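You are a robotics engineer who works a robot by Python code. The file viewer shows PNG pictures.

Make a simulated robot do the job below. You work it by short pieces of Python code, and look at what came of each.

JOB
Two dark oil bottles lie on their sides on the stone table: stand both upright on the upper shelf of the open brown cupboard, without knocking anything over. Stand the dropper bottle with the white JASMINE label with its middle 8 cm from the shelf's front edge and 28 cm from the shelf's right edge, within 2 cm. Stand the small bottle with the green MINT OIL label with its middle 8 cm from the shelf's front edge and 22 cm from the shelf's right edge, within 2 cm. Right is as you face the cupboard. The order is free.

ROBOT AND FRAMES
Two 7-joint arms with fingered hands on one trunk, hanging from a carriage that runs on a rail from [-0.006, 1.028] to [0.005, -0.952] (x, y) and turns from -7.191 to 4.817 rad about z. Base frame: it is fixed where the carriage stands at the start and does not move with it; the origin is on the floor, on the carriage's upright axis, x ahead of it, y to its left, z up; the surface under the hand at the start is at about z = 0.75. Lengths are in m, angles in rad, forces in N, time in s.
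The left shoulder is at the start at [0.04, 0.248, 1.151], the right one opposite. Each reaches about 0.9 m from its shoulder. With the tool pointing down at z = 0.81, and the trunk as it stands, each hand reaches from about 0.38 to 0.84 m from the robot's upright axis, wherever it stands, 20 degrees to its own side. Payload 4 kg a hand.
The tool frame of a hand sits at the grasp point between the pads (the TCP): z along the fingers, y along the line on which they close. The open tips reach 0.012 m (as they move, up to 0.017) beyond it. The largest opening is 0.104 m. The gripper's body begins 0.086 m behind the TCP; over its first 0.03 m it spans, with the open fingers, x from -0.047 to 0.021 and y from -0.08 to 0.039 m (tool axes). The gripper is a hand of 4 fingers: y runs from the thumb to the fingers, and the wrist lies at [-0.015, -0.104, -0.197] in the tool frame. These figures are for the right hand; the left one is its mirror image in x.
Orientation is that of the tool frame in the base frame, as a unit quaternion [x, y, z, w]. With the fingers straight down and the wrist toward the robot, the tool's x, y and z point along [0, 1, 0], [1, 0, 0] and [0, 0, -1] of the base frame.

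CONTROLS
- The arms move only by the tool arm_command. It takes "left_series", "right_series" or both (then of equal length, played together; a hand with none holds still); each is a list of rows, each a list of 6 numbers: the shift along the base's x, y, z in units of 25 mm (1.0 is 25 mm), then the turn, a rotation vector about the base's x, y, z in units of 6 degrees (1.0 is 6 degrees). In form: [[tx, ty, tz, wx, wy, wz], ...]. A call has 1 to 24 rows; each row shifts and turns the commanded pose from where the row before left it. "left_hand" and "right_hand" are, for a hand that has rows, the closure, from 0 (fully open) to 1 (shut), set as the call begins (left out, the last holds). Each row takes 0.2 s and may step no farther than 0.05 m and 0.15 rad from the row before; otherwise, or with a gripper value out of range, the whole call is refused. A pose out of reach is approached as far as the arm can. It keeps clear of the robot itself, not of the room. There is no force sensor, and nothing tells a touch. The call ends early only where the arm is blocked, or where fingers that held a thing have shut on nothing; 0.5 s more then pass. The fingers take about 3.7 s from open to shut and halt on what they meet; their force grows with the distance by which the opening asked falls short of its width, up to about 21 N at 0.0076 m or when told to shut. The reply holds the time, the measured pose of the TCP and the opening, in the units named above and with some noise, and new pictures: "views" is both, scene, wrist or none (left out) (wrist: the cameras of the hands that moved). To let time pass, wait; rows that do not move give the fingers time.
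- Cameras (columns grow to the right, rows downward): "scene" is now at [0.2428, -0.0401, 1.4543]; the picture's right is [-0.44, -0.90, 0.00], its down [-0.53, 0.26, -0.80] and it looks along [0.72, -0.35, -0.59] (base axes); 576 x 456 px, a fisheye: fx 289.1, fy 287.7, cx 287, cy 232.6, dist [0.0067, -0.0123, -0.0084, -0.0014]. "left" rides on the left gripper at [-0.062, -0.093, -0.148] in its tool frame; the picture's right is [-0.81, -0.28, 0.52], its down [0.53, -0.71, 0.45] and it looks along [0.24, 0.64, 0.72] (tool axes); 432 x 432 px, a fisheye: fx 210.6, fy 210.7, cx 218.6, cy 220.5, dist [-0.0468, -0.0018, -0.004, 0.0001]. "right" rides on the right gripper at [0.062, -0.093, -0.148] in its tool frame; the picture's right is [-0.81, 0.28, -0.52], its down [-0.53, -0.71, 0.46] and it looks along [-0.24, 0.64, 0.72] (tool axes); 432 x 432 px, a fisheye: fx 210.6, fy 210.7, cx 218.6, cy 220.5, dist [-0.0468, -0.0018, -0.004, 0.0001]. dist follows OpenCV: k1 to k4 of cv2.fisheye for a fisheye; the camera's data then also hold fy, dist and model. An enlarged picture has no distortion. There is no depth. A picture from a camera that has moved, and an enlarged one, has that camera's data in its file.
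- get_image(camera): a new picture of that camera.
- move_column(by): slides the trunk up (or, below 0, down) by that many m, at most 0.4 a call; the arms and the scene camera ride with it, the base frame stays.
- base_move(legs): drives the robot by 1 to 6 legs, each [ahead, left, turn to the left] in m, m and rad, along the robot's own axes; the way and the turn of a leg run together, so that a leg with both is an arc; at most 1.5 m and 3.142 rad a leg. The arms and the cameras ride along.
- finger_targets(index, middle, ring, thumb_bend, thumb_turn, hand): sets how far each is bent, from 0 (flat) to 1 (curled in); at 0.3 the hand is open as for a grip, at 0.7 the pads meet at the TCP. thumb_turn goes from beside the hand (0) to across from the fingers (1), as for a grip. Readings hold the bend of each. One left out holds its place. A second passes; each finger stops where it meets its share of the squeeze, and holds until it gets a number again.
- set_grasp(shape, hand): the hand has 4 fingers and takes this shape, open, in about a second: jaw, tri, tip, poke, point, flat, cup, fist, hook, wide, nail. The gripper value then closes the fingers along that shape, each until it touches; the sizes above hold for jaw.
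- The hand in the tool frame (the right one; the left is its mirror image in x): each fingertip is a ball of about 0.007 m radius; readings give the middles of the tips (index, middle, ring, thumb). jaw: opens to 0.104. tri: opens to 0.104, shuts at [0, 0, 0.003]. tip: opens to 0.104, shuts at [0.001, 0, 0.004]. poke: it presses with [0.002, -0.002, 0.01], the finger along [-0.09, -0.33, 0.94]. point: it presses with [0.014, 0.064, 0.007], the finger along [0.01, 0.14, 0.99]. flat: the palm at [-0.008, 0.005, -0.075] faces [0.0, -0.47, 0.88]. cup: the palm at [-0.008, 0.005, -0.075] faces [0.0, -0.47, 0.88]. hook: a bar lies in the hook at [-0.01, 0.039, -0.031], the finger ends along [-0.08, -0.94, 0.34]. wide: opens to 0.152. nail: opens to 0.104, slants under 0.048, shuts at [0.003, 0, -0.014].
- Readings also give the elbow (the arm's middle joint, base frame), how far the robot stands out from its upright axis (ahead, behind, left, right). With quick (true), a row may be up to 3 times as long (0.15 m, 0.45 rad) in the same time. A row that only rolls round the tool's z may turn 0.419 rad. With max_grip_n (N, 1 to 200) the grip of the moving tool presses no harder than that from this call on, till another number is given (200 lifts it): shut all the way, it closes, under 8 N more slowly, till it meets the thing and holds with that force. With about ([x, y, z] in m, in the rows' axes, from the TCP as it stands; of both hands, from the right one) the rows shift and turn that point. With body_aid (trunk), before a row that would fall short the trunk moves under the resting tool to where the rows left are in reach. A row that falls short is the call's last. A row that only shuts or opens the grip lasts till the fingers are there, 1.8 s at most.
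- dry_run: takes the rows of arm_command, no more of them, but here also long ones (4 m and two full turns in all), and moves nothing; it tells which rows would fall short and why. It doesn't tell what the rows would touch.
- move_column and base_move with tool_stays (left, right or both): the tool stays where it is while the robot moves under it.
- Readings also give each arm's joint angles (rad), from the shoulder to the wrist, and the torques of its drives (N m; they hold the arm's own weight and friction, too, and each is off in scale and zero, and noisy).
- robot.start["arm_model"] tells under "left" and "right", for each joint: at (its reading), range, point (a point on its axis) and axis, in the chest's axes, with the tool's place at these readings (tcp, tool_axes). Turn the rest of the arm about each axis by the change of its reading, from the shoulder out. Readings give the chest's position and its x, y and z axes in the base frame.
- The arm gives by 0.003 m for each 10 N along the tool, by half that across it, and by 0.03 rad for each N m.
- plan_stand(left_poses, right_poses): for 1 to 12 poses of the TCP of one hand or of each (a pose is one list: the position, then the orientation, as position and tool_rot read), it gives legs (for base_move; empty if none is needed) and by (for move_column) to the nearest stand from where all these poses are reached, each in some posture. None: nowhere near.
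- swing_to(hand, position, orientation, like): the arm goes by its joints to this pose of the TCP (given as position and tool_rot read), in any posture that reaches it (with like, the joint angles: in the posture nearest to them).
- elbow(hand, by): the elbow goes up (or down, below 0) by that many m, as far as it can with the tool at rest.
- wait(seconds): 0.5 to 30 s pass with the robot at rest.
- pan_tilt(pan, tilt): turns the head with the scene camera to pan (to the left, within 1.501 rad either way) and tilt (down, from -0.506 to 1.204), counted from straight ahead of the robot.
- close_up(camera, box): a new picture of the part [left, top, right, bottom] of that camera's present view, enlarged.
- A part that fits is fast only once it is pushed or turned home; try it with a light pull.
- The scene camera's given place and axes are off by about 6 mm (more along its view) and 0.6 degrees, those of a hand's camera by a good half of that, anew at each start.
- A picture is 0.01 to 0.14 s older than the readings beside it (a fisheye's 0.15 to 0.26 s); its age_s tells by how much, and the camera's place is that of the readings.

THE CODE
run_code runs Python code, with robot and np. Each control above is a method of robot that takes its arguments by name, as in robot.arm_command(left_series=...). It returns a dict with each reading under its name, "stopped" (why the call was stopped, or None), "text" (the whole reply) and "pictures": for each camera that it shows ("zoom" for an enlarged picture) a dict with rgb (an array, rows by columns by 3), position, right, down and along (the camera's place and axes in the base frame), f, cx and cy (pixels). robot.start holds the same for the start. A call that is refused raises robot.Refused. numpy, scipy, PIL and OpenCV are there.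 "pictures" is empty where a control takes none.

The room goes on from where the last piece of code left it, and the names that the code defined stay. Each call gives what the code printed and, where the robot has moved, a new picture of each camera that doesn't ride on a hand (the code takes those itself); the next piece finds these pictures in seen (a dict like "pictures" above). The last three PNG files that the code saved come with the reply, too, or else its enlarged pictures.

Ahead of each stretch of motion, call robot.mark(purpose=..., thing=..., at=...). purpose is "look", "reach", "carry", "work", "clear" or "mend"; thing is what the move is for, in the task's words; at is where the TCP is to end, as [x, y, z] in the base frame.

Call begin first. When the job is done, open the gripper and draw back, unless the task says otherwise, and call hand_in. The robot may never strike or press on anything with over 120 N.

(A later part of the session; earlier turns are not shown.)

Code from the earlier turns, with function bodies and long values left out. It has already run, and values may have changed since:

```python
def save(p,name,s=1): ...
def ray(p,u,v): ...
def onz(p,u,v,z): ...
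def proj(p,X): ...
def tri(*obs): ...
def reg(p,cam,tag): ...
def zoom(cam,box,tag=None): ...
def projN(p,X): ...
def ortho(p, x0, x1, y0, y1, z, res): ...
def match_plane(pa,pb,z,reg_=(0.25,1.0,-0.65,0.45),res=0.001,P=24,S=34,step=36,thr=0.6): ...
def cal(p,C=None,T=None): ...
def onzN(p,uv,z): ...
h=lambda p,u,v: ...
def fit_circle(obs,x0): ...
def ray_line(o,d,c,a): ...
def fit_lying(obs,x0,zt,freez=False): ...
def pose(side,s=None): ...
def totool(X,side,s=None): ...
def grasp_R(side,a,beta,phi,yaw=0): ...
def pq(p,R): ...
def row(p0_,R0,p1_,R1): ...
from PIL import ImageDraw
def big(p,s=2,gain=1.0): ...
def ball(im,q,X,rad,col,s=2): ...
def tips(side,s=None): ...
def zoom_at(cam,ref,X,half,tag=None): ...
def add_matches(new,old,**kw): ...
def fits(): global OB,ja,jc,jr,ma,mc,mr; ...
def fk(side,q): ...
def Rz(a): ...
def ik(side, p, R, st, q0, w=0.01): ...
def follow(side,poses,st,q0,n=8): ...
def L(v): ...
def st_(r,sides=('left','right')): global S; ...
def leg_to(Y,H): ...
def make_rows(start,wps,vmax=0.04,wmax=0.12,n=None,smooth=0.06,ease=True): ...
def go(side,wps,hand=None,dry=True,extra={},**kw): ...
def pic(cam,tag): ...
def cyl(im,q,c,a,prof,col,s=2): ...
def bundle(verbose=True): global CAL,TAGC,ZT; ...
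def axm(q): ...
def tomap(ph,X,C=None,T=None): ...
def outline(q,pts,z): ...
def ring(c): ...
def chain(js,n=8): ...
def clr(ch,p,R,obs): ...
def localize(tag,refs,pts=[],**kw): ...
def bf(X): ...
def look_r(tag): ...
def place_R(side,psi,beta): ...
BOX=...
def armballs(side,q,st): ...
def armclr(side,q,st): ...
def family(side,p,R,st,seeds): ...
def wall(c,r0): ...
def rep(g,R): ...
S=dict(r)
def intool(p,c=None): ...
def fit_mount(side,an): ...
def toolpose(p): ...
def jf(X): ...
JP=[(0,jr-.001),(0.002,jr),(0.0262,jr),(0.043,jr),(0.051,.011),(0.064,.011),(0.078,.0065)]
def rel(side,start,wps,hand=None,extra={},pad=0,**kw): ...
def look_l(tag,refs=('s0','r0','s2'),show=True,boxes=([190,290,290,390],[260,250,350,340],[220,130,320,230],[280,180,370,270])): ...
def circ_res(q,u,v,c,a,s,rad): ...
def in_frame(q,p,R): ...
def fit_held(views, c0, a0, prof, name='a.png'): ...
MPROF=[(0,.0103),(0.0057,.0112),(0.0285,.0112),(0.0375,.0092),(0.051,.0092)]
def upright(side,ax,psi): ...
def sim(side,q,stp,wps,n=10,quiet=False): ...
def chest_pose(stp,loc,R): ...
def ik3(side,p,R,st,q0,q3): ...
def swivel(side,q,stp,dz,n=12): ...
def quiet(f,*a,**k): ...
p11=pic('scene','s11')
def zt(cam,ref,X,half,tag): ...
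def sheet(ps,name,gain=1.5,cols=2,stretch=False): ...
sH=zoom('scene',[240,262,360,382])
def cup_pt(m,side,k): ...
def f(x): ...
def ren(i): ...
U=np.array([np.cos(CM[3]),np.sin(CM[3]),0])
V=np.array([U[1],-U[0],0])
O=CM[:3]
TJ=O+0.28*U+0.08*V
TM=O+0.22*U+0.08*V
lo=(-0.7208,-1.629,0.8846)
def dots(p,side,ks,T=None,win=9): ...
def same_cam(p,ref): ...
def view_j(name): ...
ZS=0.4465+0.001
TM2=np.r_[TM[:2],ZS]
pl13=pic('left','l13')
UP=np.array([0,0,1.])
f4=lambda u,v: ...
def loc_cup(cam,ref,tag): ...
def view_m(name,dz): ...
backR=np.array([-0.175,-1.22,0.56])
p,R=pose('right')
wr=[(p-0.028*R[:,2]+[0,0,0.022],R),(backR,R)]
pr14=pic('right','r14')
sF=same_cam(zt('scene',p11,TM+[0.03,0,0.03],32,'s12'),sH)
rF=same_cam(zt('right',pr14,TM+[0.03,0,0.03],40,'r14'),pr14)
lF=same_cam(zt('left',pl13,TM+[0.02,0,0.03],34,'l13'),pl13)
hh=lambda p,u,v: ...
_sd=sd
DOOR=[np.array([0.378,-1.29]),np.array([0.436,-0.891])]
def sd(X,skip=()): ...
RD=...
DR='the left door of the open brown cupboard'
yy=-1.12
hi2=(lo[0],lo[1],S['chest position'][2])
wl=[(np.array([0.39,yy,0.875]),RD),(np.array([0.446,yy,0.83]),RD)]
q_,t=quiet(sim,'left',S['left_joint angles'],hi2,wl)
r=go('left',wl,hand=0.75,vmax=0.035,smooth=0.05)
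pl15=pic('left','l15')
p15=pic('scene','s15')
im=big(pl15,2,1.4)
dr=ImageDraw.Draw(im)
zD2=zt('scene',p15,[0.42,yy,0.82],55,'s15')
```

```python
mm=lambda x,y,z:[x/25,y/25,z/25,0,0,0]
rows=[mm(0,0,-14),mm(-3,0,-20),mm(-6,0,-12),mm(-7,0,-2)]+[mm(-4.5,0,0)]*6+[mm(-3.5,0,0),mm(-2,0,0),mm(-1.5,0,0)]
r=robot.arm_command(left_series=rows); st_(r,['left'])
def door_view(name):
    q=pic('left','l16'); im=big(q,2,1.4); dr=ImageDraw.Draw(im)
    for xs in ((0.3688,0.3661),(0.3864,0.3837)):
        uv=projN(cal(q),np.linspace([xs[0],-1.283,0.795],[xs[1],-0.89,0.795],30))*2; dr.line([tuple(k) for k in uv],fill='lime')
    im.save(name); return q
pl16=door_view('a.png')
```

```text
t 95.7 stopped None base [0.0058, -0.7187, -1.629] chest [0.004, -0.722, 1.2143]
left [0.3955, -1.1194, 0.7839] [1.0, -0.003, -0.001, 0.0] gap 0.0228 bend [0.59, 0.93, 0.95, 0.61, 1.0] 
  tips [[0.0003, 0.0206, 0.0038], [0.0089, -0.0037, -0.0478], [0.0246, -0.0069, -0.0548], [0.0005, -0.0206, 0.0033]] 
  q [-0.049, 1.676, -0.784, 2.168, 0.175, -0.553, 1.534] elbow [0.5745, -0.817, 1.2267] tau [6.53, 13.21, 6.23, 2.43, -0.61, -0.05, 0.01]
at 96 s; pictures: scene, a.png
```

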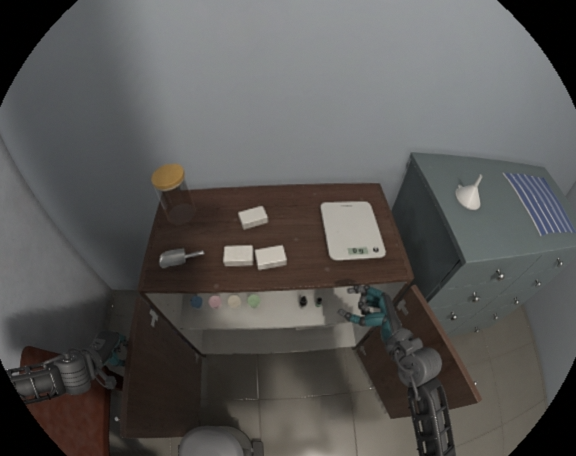

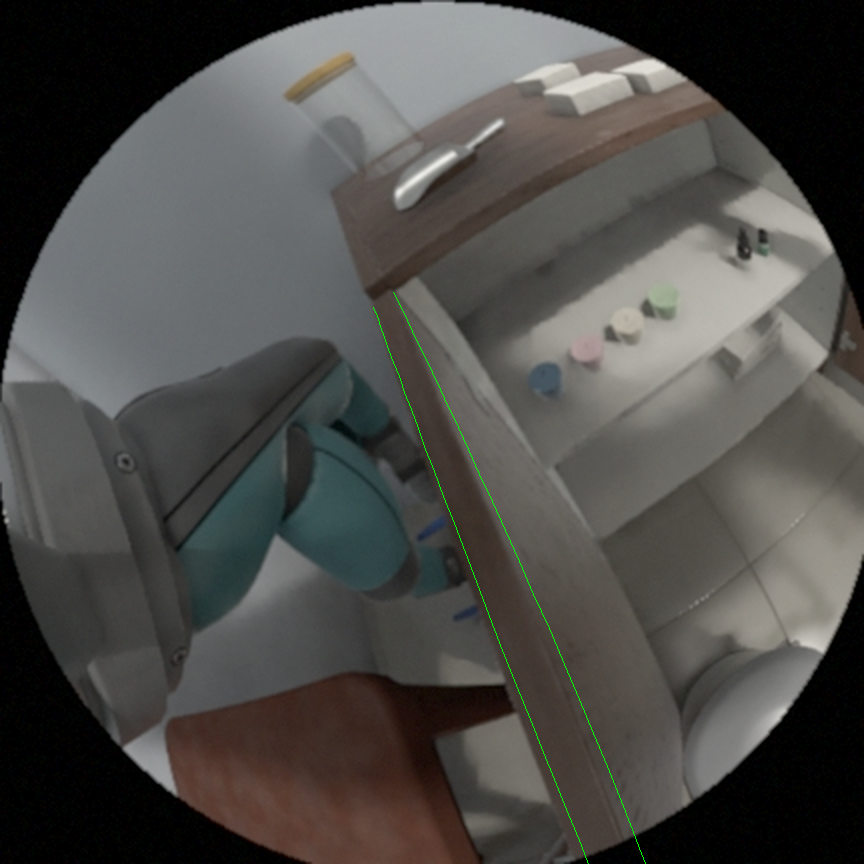

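```python
DOOR=[np.array([0.378,-1.29]),np.array([0.38,-0.889])]
p,R=pose('left'); wl=[(p+[0.012,0,0.02],R),(p+[0.015,-0.01,0.10],R)]
q_,t=quiet(sim,'left',S['left_joint angles'],hi2,wl); print(t); assert 'clr (-' not in t
robot.mark(purpose='clear',thing=DR,at=L(wl[-1][0]))
rows,_=make_rows((p,R),wl,n=6,smooth=0.04)
r=robot.arm_command(left_series=rows,right_series=[[0]*6]*len(rows),left_hand=0.0,right_hand=0.0); st_(r)
p17=pic('scene','s17'); im=big(p17,2,1.3); dr=ImageDraw.Draw(im)
for xs in ((0.3688,0.3661),(0.3864,0.3837)):
    dr.line([tuple(k) for k in projN(cal(p17),np.linspace([xs[0],-1.283,0.795],[xs[1],-0.89,0.795],30))*2],fill='lime')
im.save('a.png')
q=cal(zt('scene',p17,TM+[0.03,0,0.03],30,'s17')); im=big(q,2,1.4); cyl(im,q,TM2,UP,[(0,0.02),MPROF[-1]],'red'); cyl(im,q,np.r_[TJ[:2],ZS],UP,[(0,0.02),JP[-2]],'lime'); im.save('b.png')
pl17=pic('left','l17'); big(zt('left',pl17,TJ+[-0.02,0,0.03],14,'l17'),2,1.4).save('c.png')
```

```text
l [-0.03  1.76 -0.79  2.19  0.2  -0.51  1.57] err 0.0 clr (0.024, 'ld') q6 0.51 marg 0.32 elb [ 0.57 -0.82  1.25] J6 [ 0.42 -1.01  1.  ]
   l [ 0.01  2.02 -0.71  2.3   0.43 -0.43  1.55] err 0.0 clr (0.052, 'ld') q6 0.43 marg 0.22 elb [ 0.55 -0.81  1.34] J6 [ 0.43 -1.02  1.08]

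t 97.4 stopped None base [0.0058, -0.7187, -1.629] chest [0.004, -0.722, 1.2142]
left [0.408, -1.1294, 0.883] [1.0, -0.003, -0.001, 0.0] gap 0.0961 bend [0.32, 0.93, 0.95, 0.07, 0.98] 
  tips [[0.0001, 0.0553, 0.0041], [0.0096, -0.0036, -0.0468], [0.0246, -0.0069, -0.0548], [-0.0006, -0.0584, 0.001]] 
  q [-0.019, 2.03, -0.696, 2.302, 0.382, -0.426, 1.609] elbow [0.5451, -0.8196, 1.339] tau [6.41, 12.87, 5.95, -0.47, -0.58, -0.06, -0.03]
right [-0.1755, -1.2185, 0.8903] [0.783, -0.212, 0.567, 0.143] gap 0.0926 bend [0.31, 0.93, 0.95, 0.34, 0.97] 
  tips [[0.0001, 0.0581, 0.0015], [-0.0091, -0.0039, -0.0485], [-0.0255, -0.0061, -0.0552], [0.0004, -0.0586, 0.0014]] 
  q [-0.281, 0.284, -0.072, 2.066, -2.381, 0.508, -2.271] elbow [-0.3312, -0.685, 0.9062] tau [6.93, 1.94, 1.78, 7.94, 0.29, -0.8, -0.1]
at 98 s; pictures: scene, a.png, b.png, c.png
```

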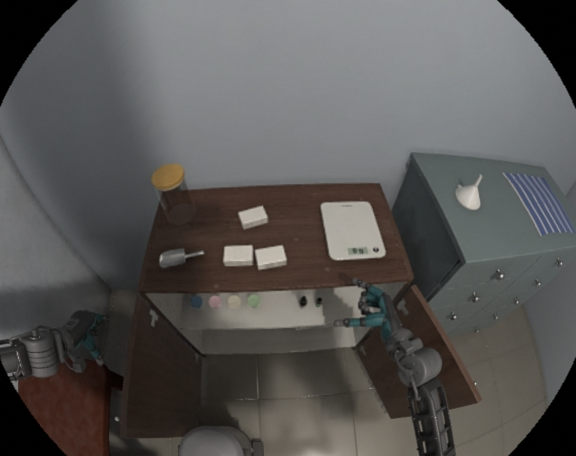

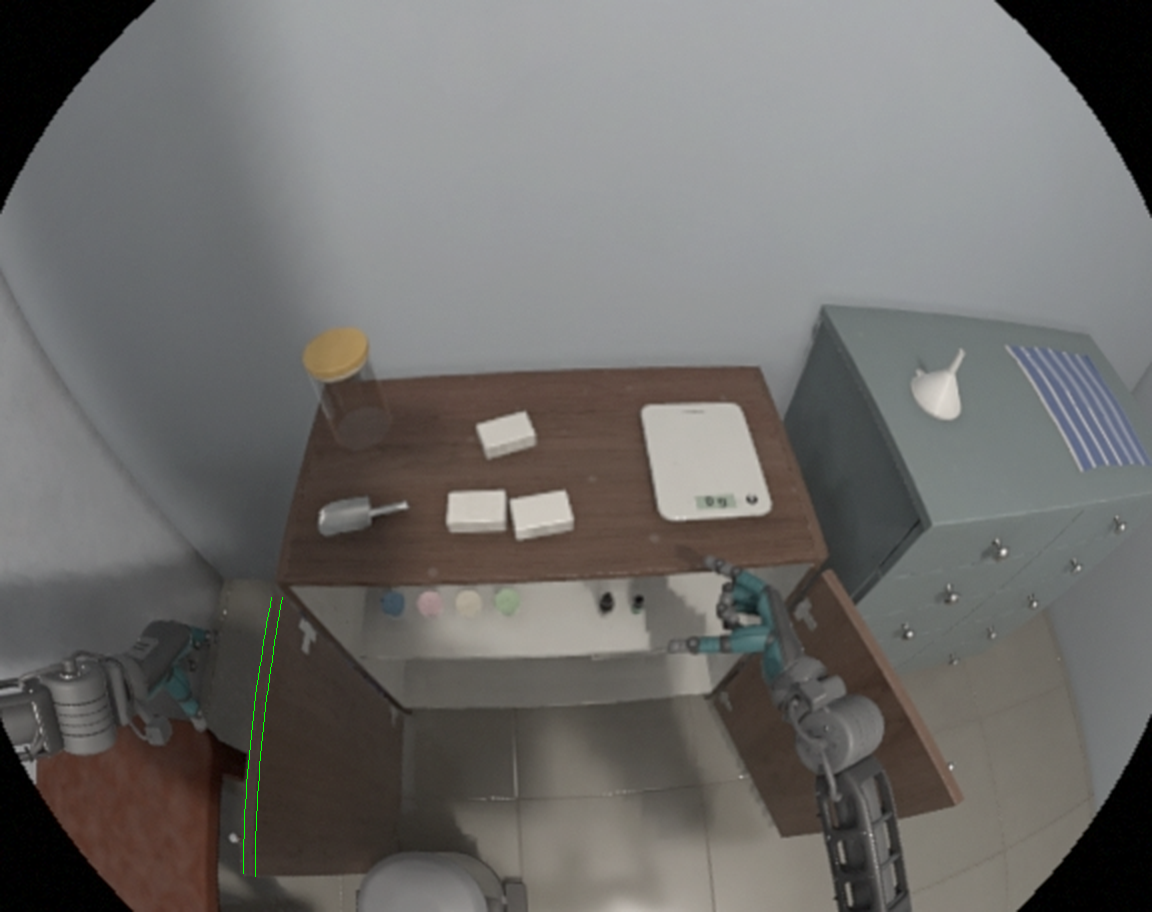

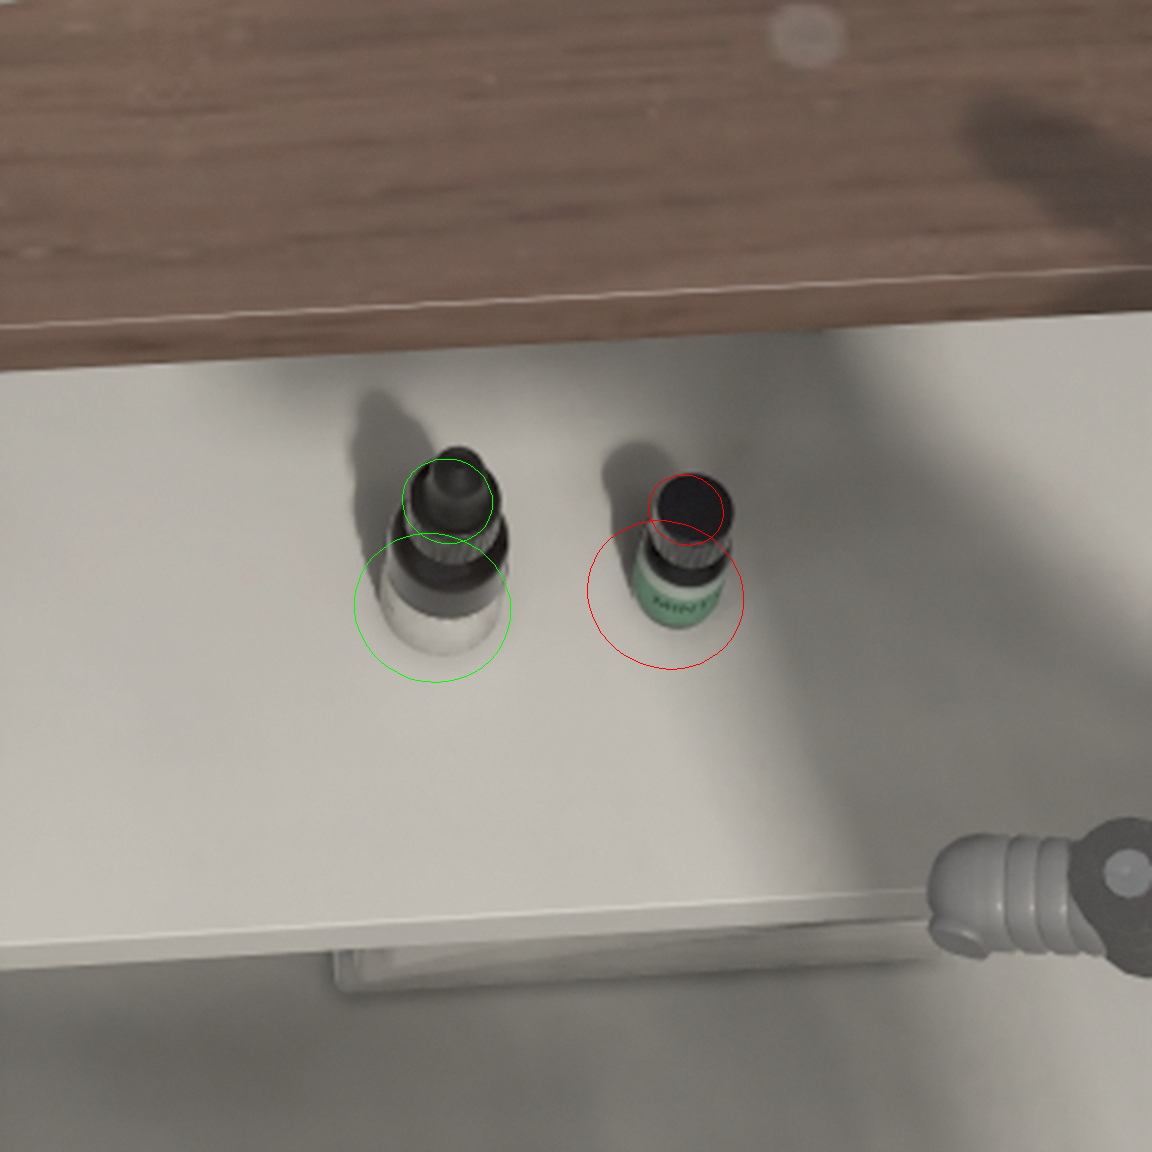

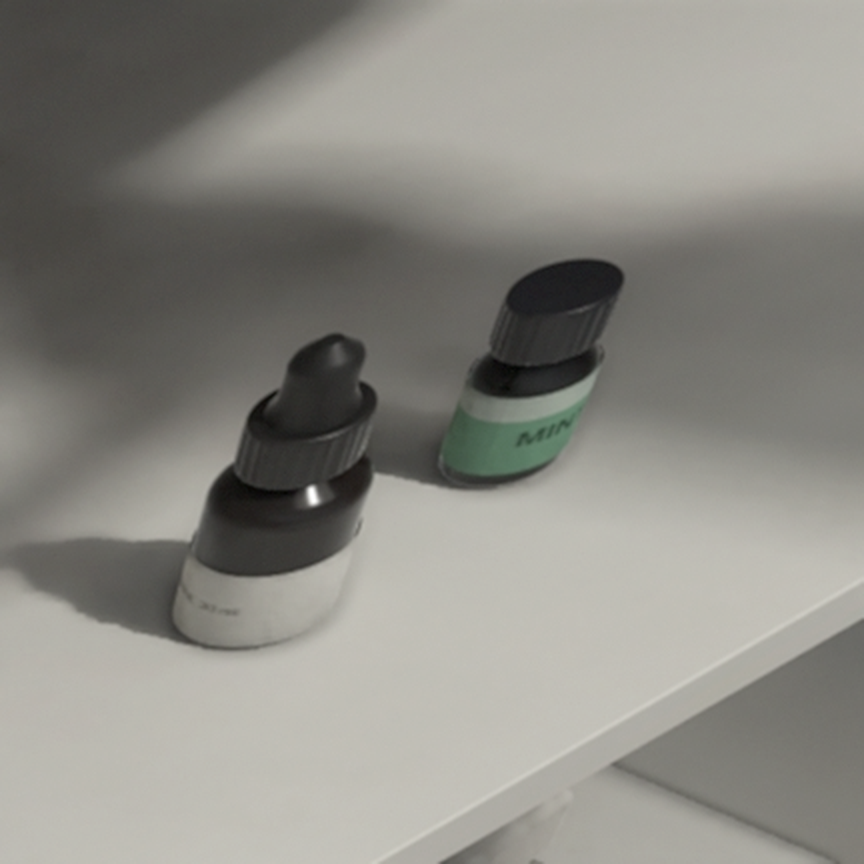

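Request:
hand_in()

```text
Handed in.
```

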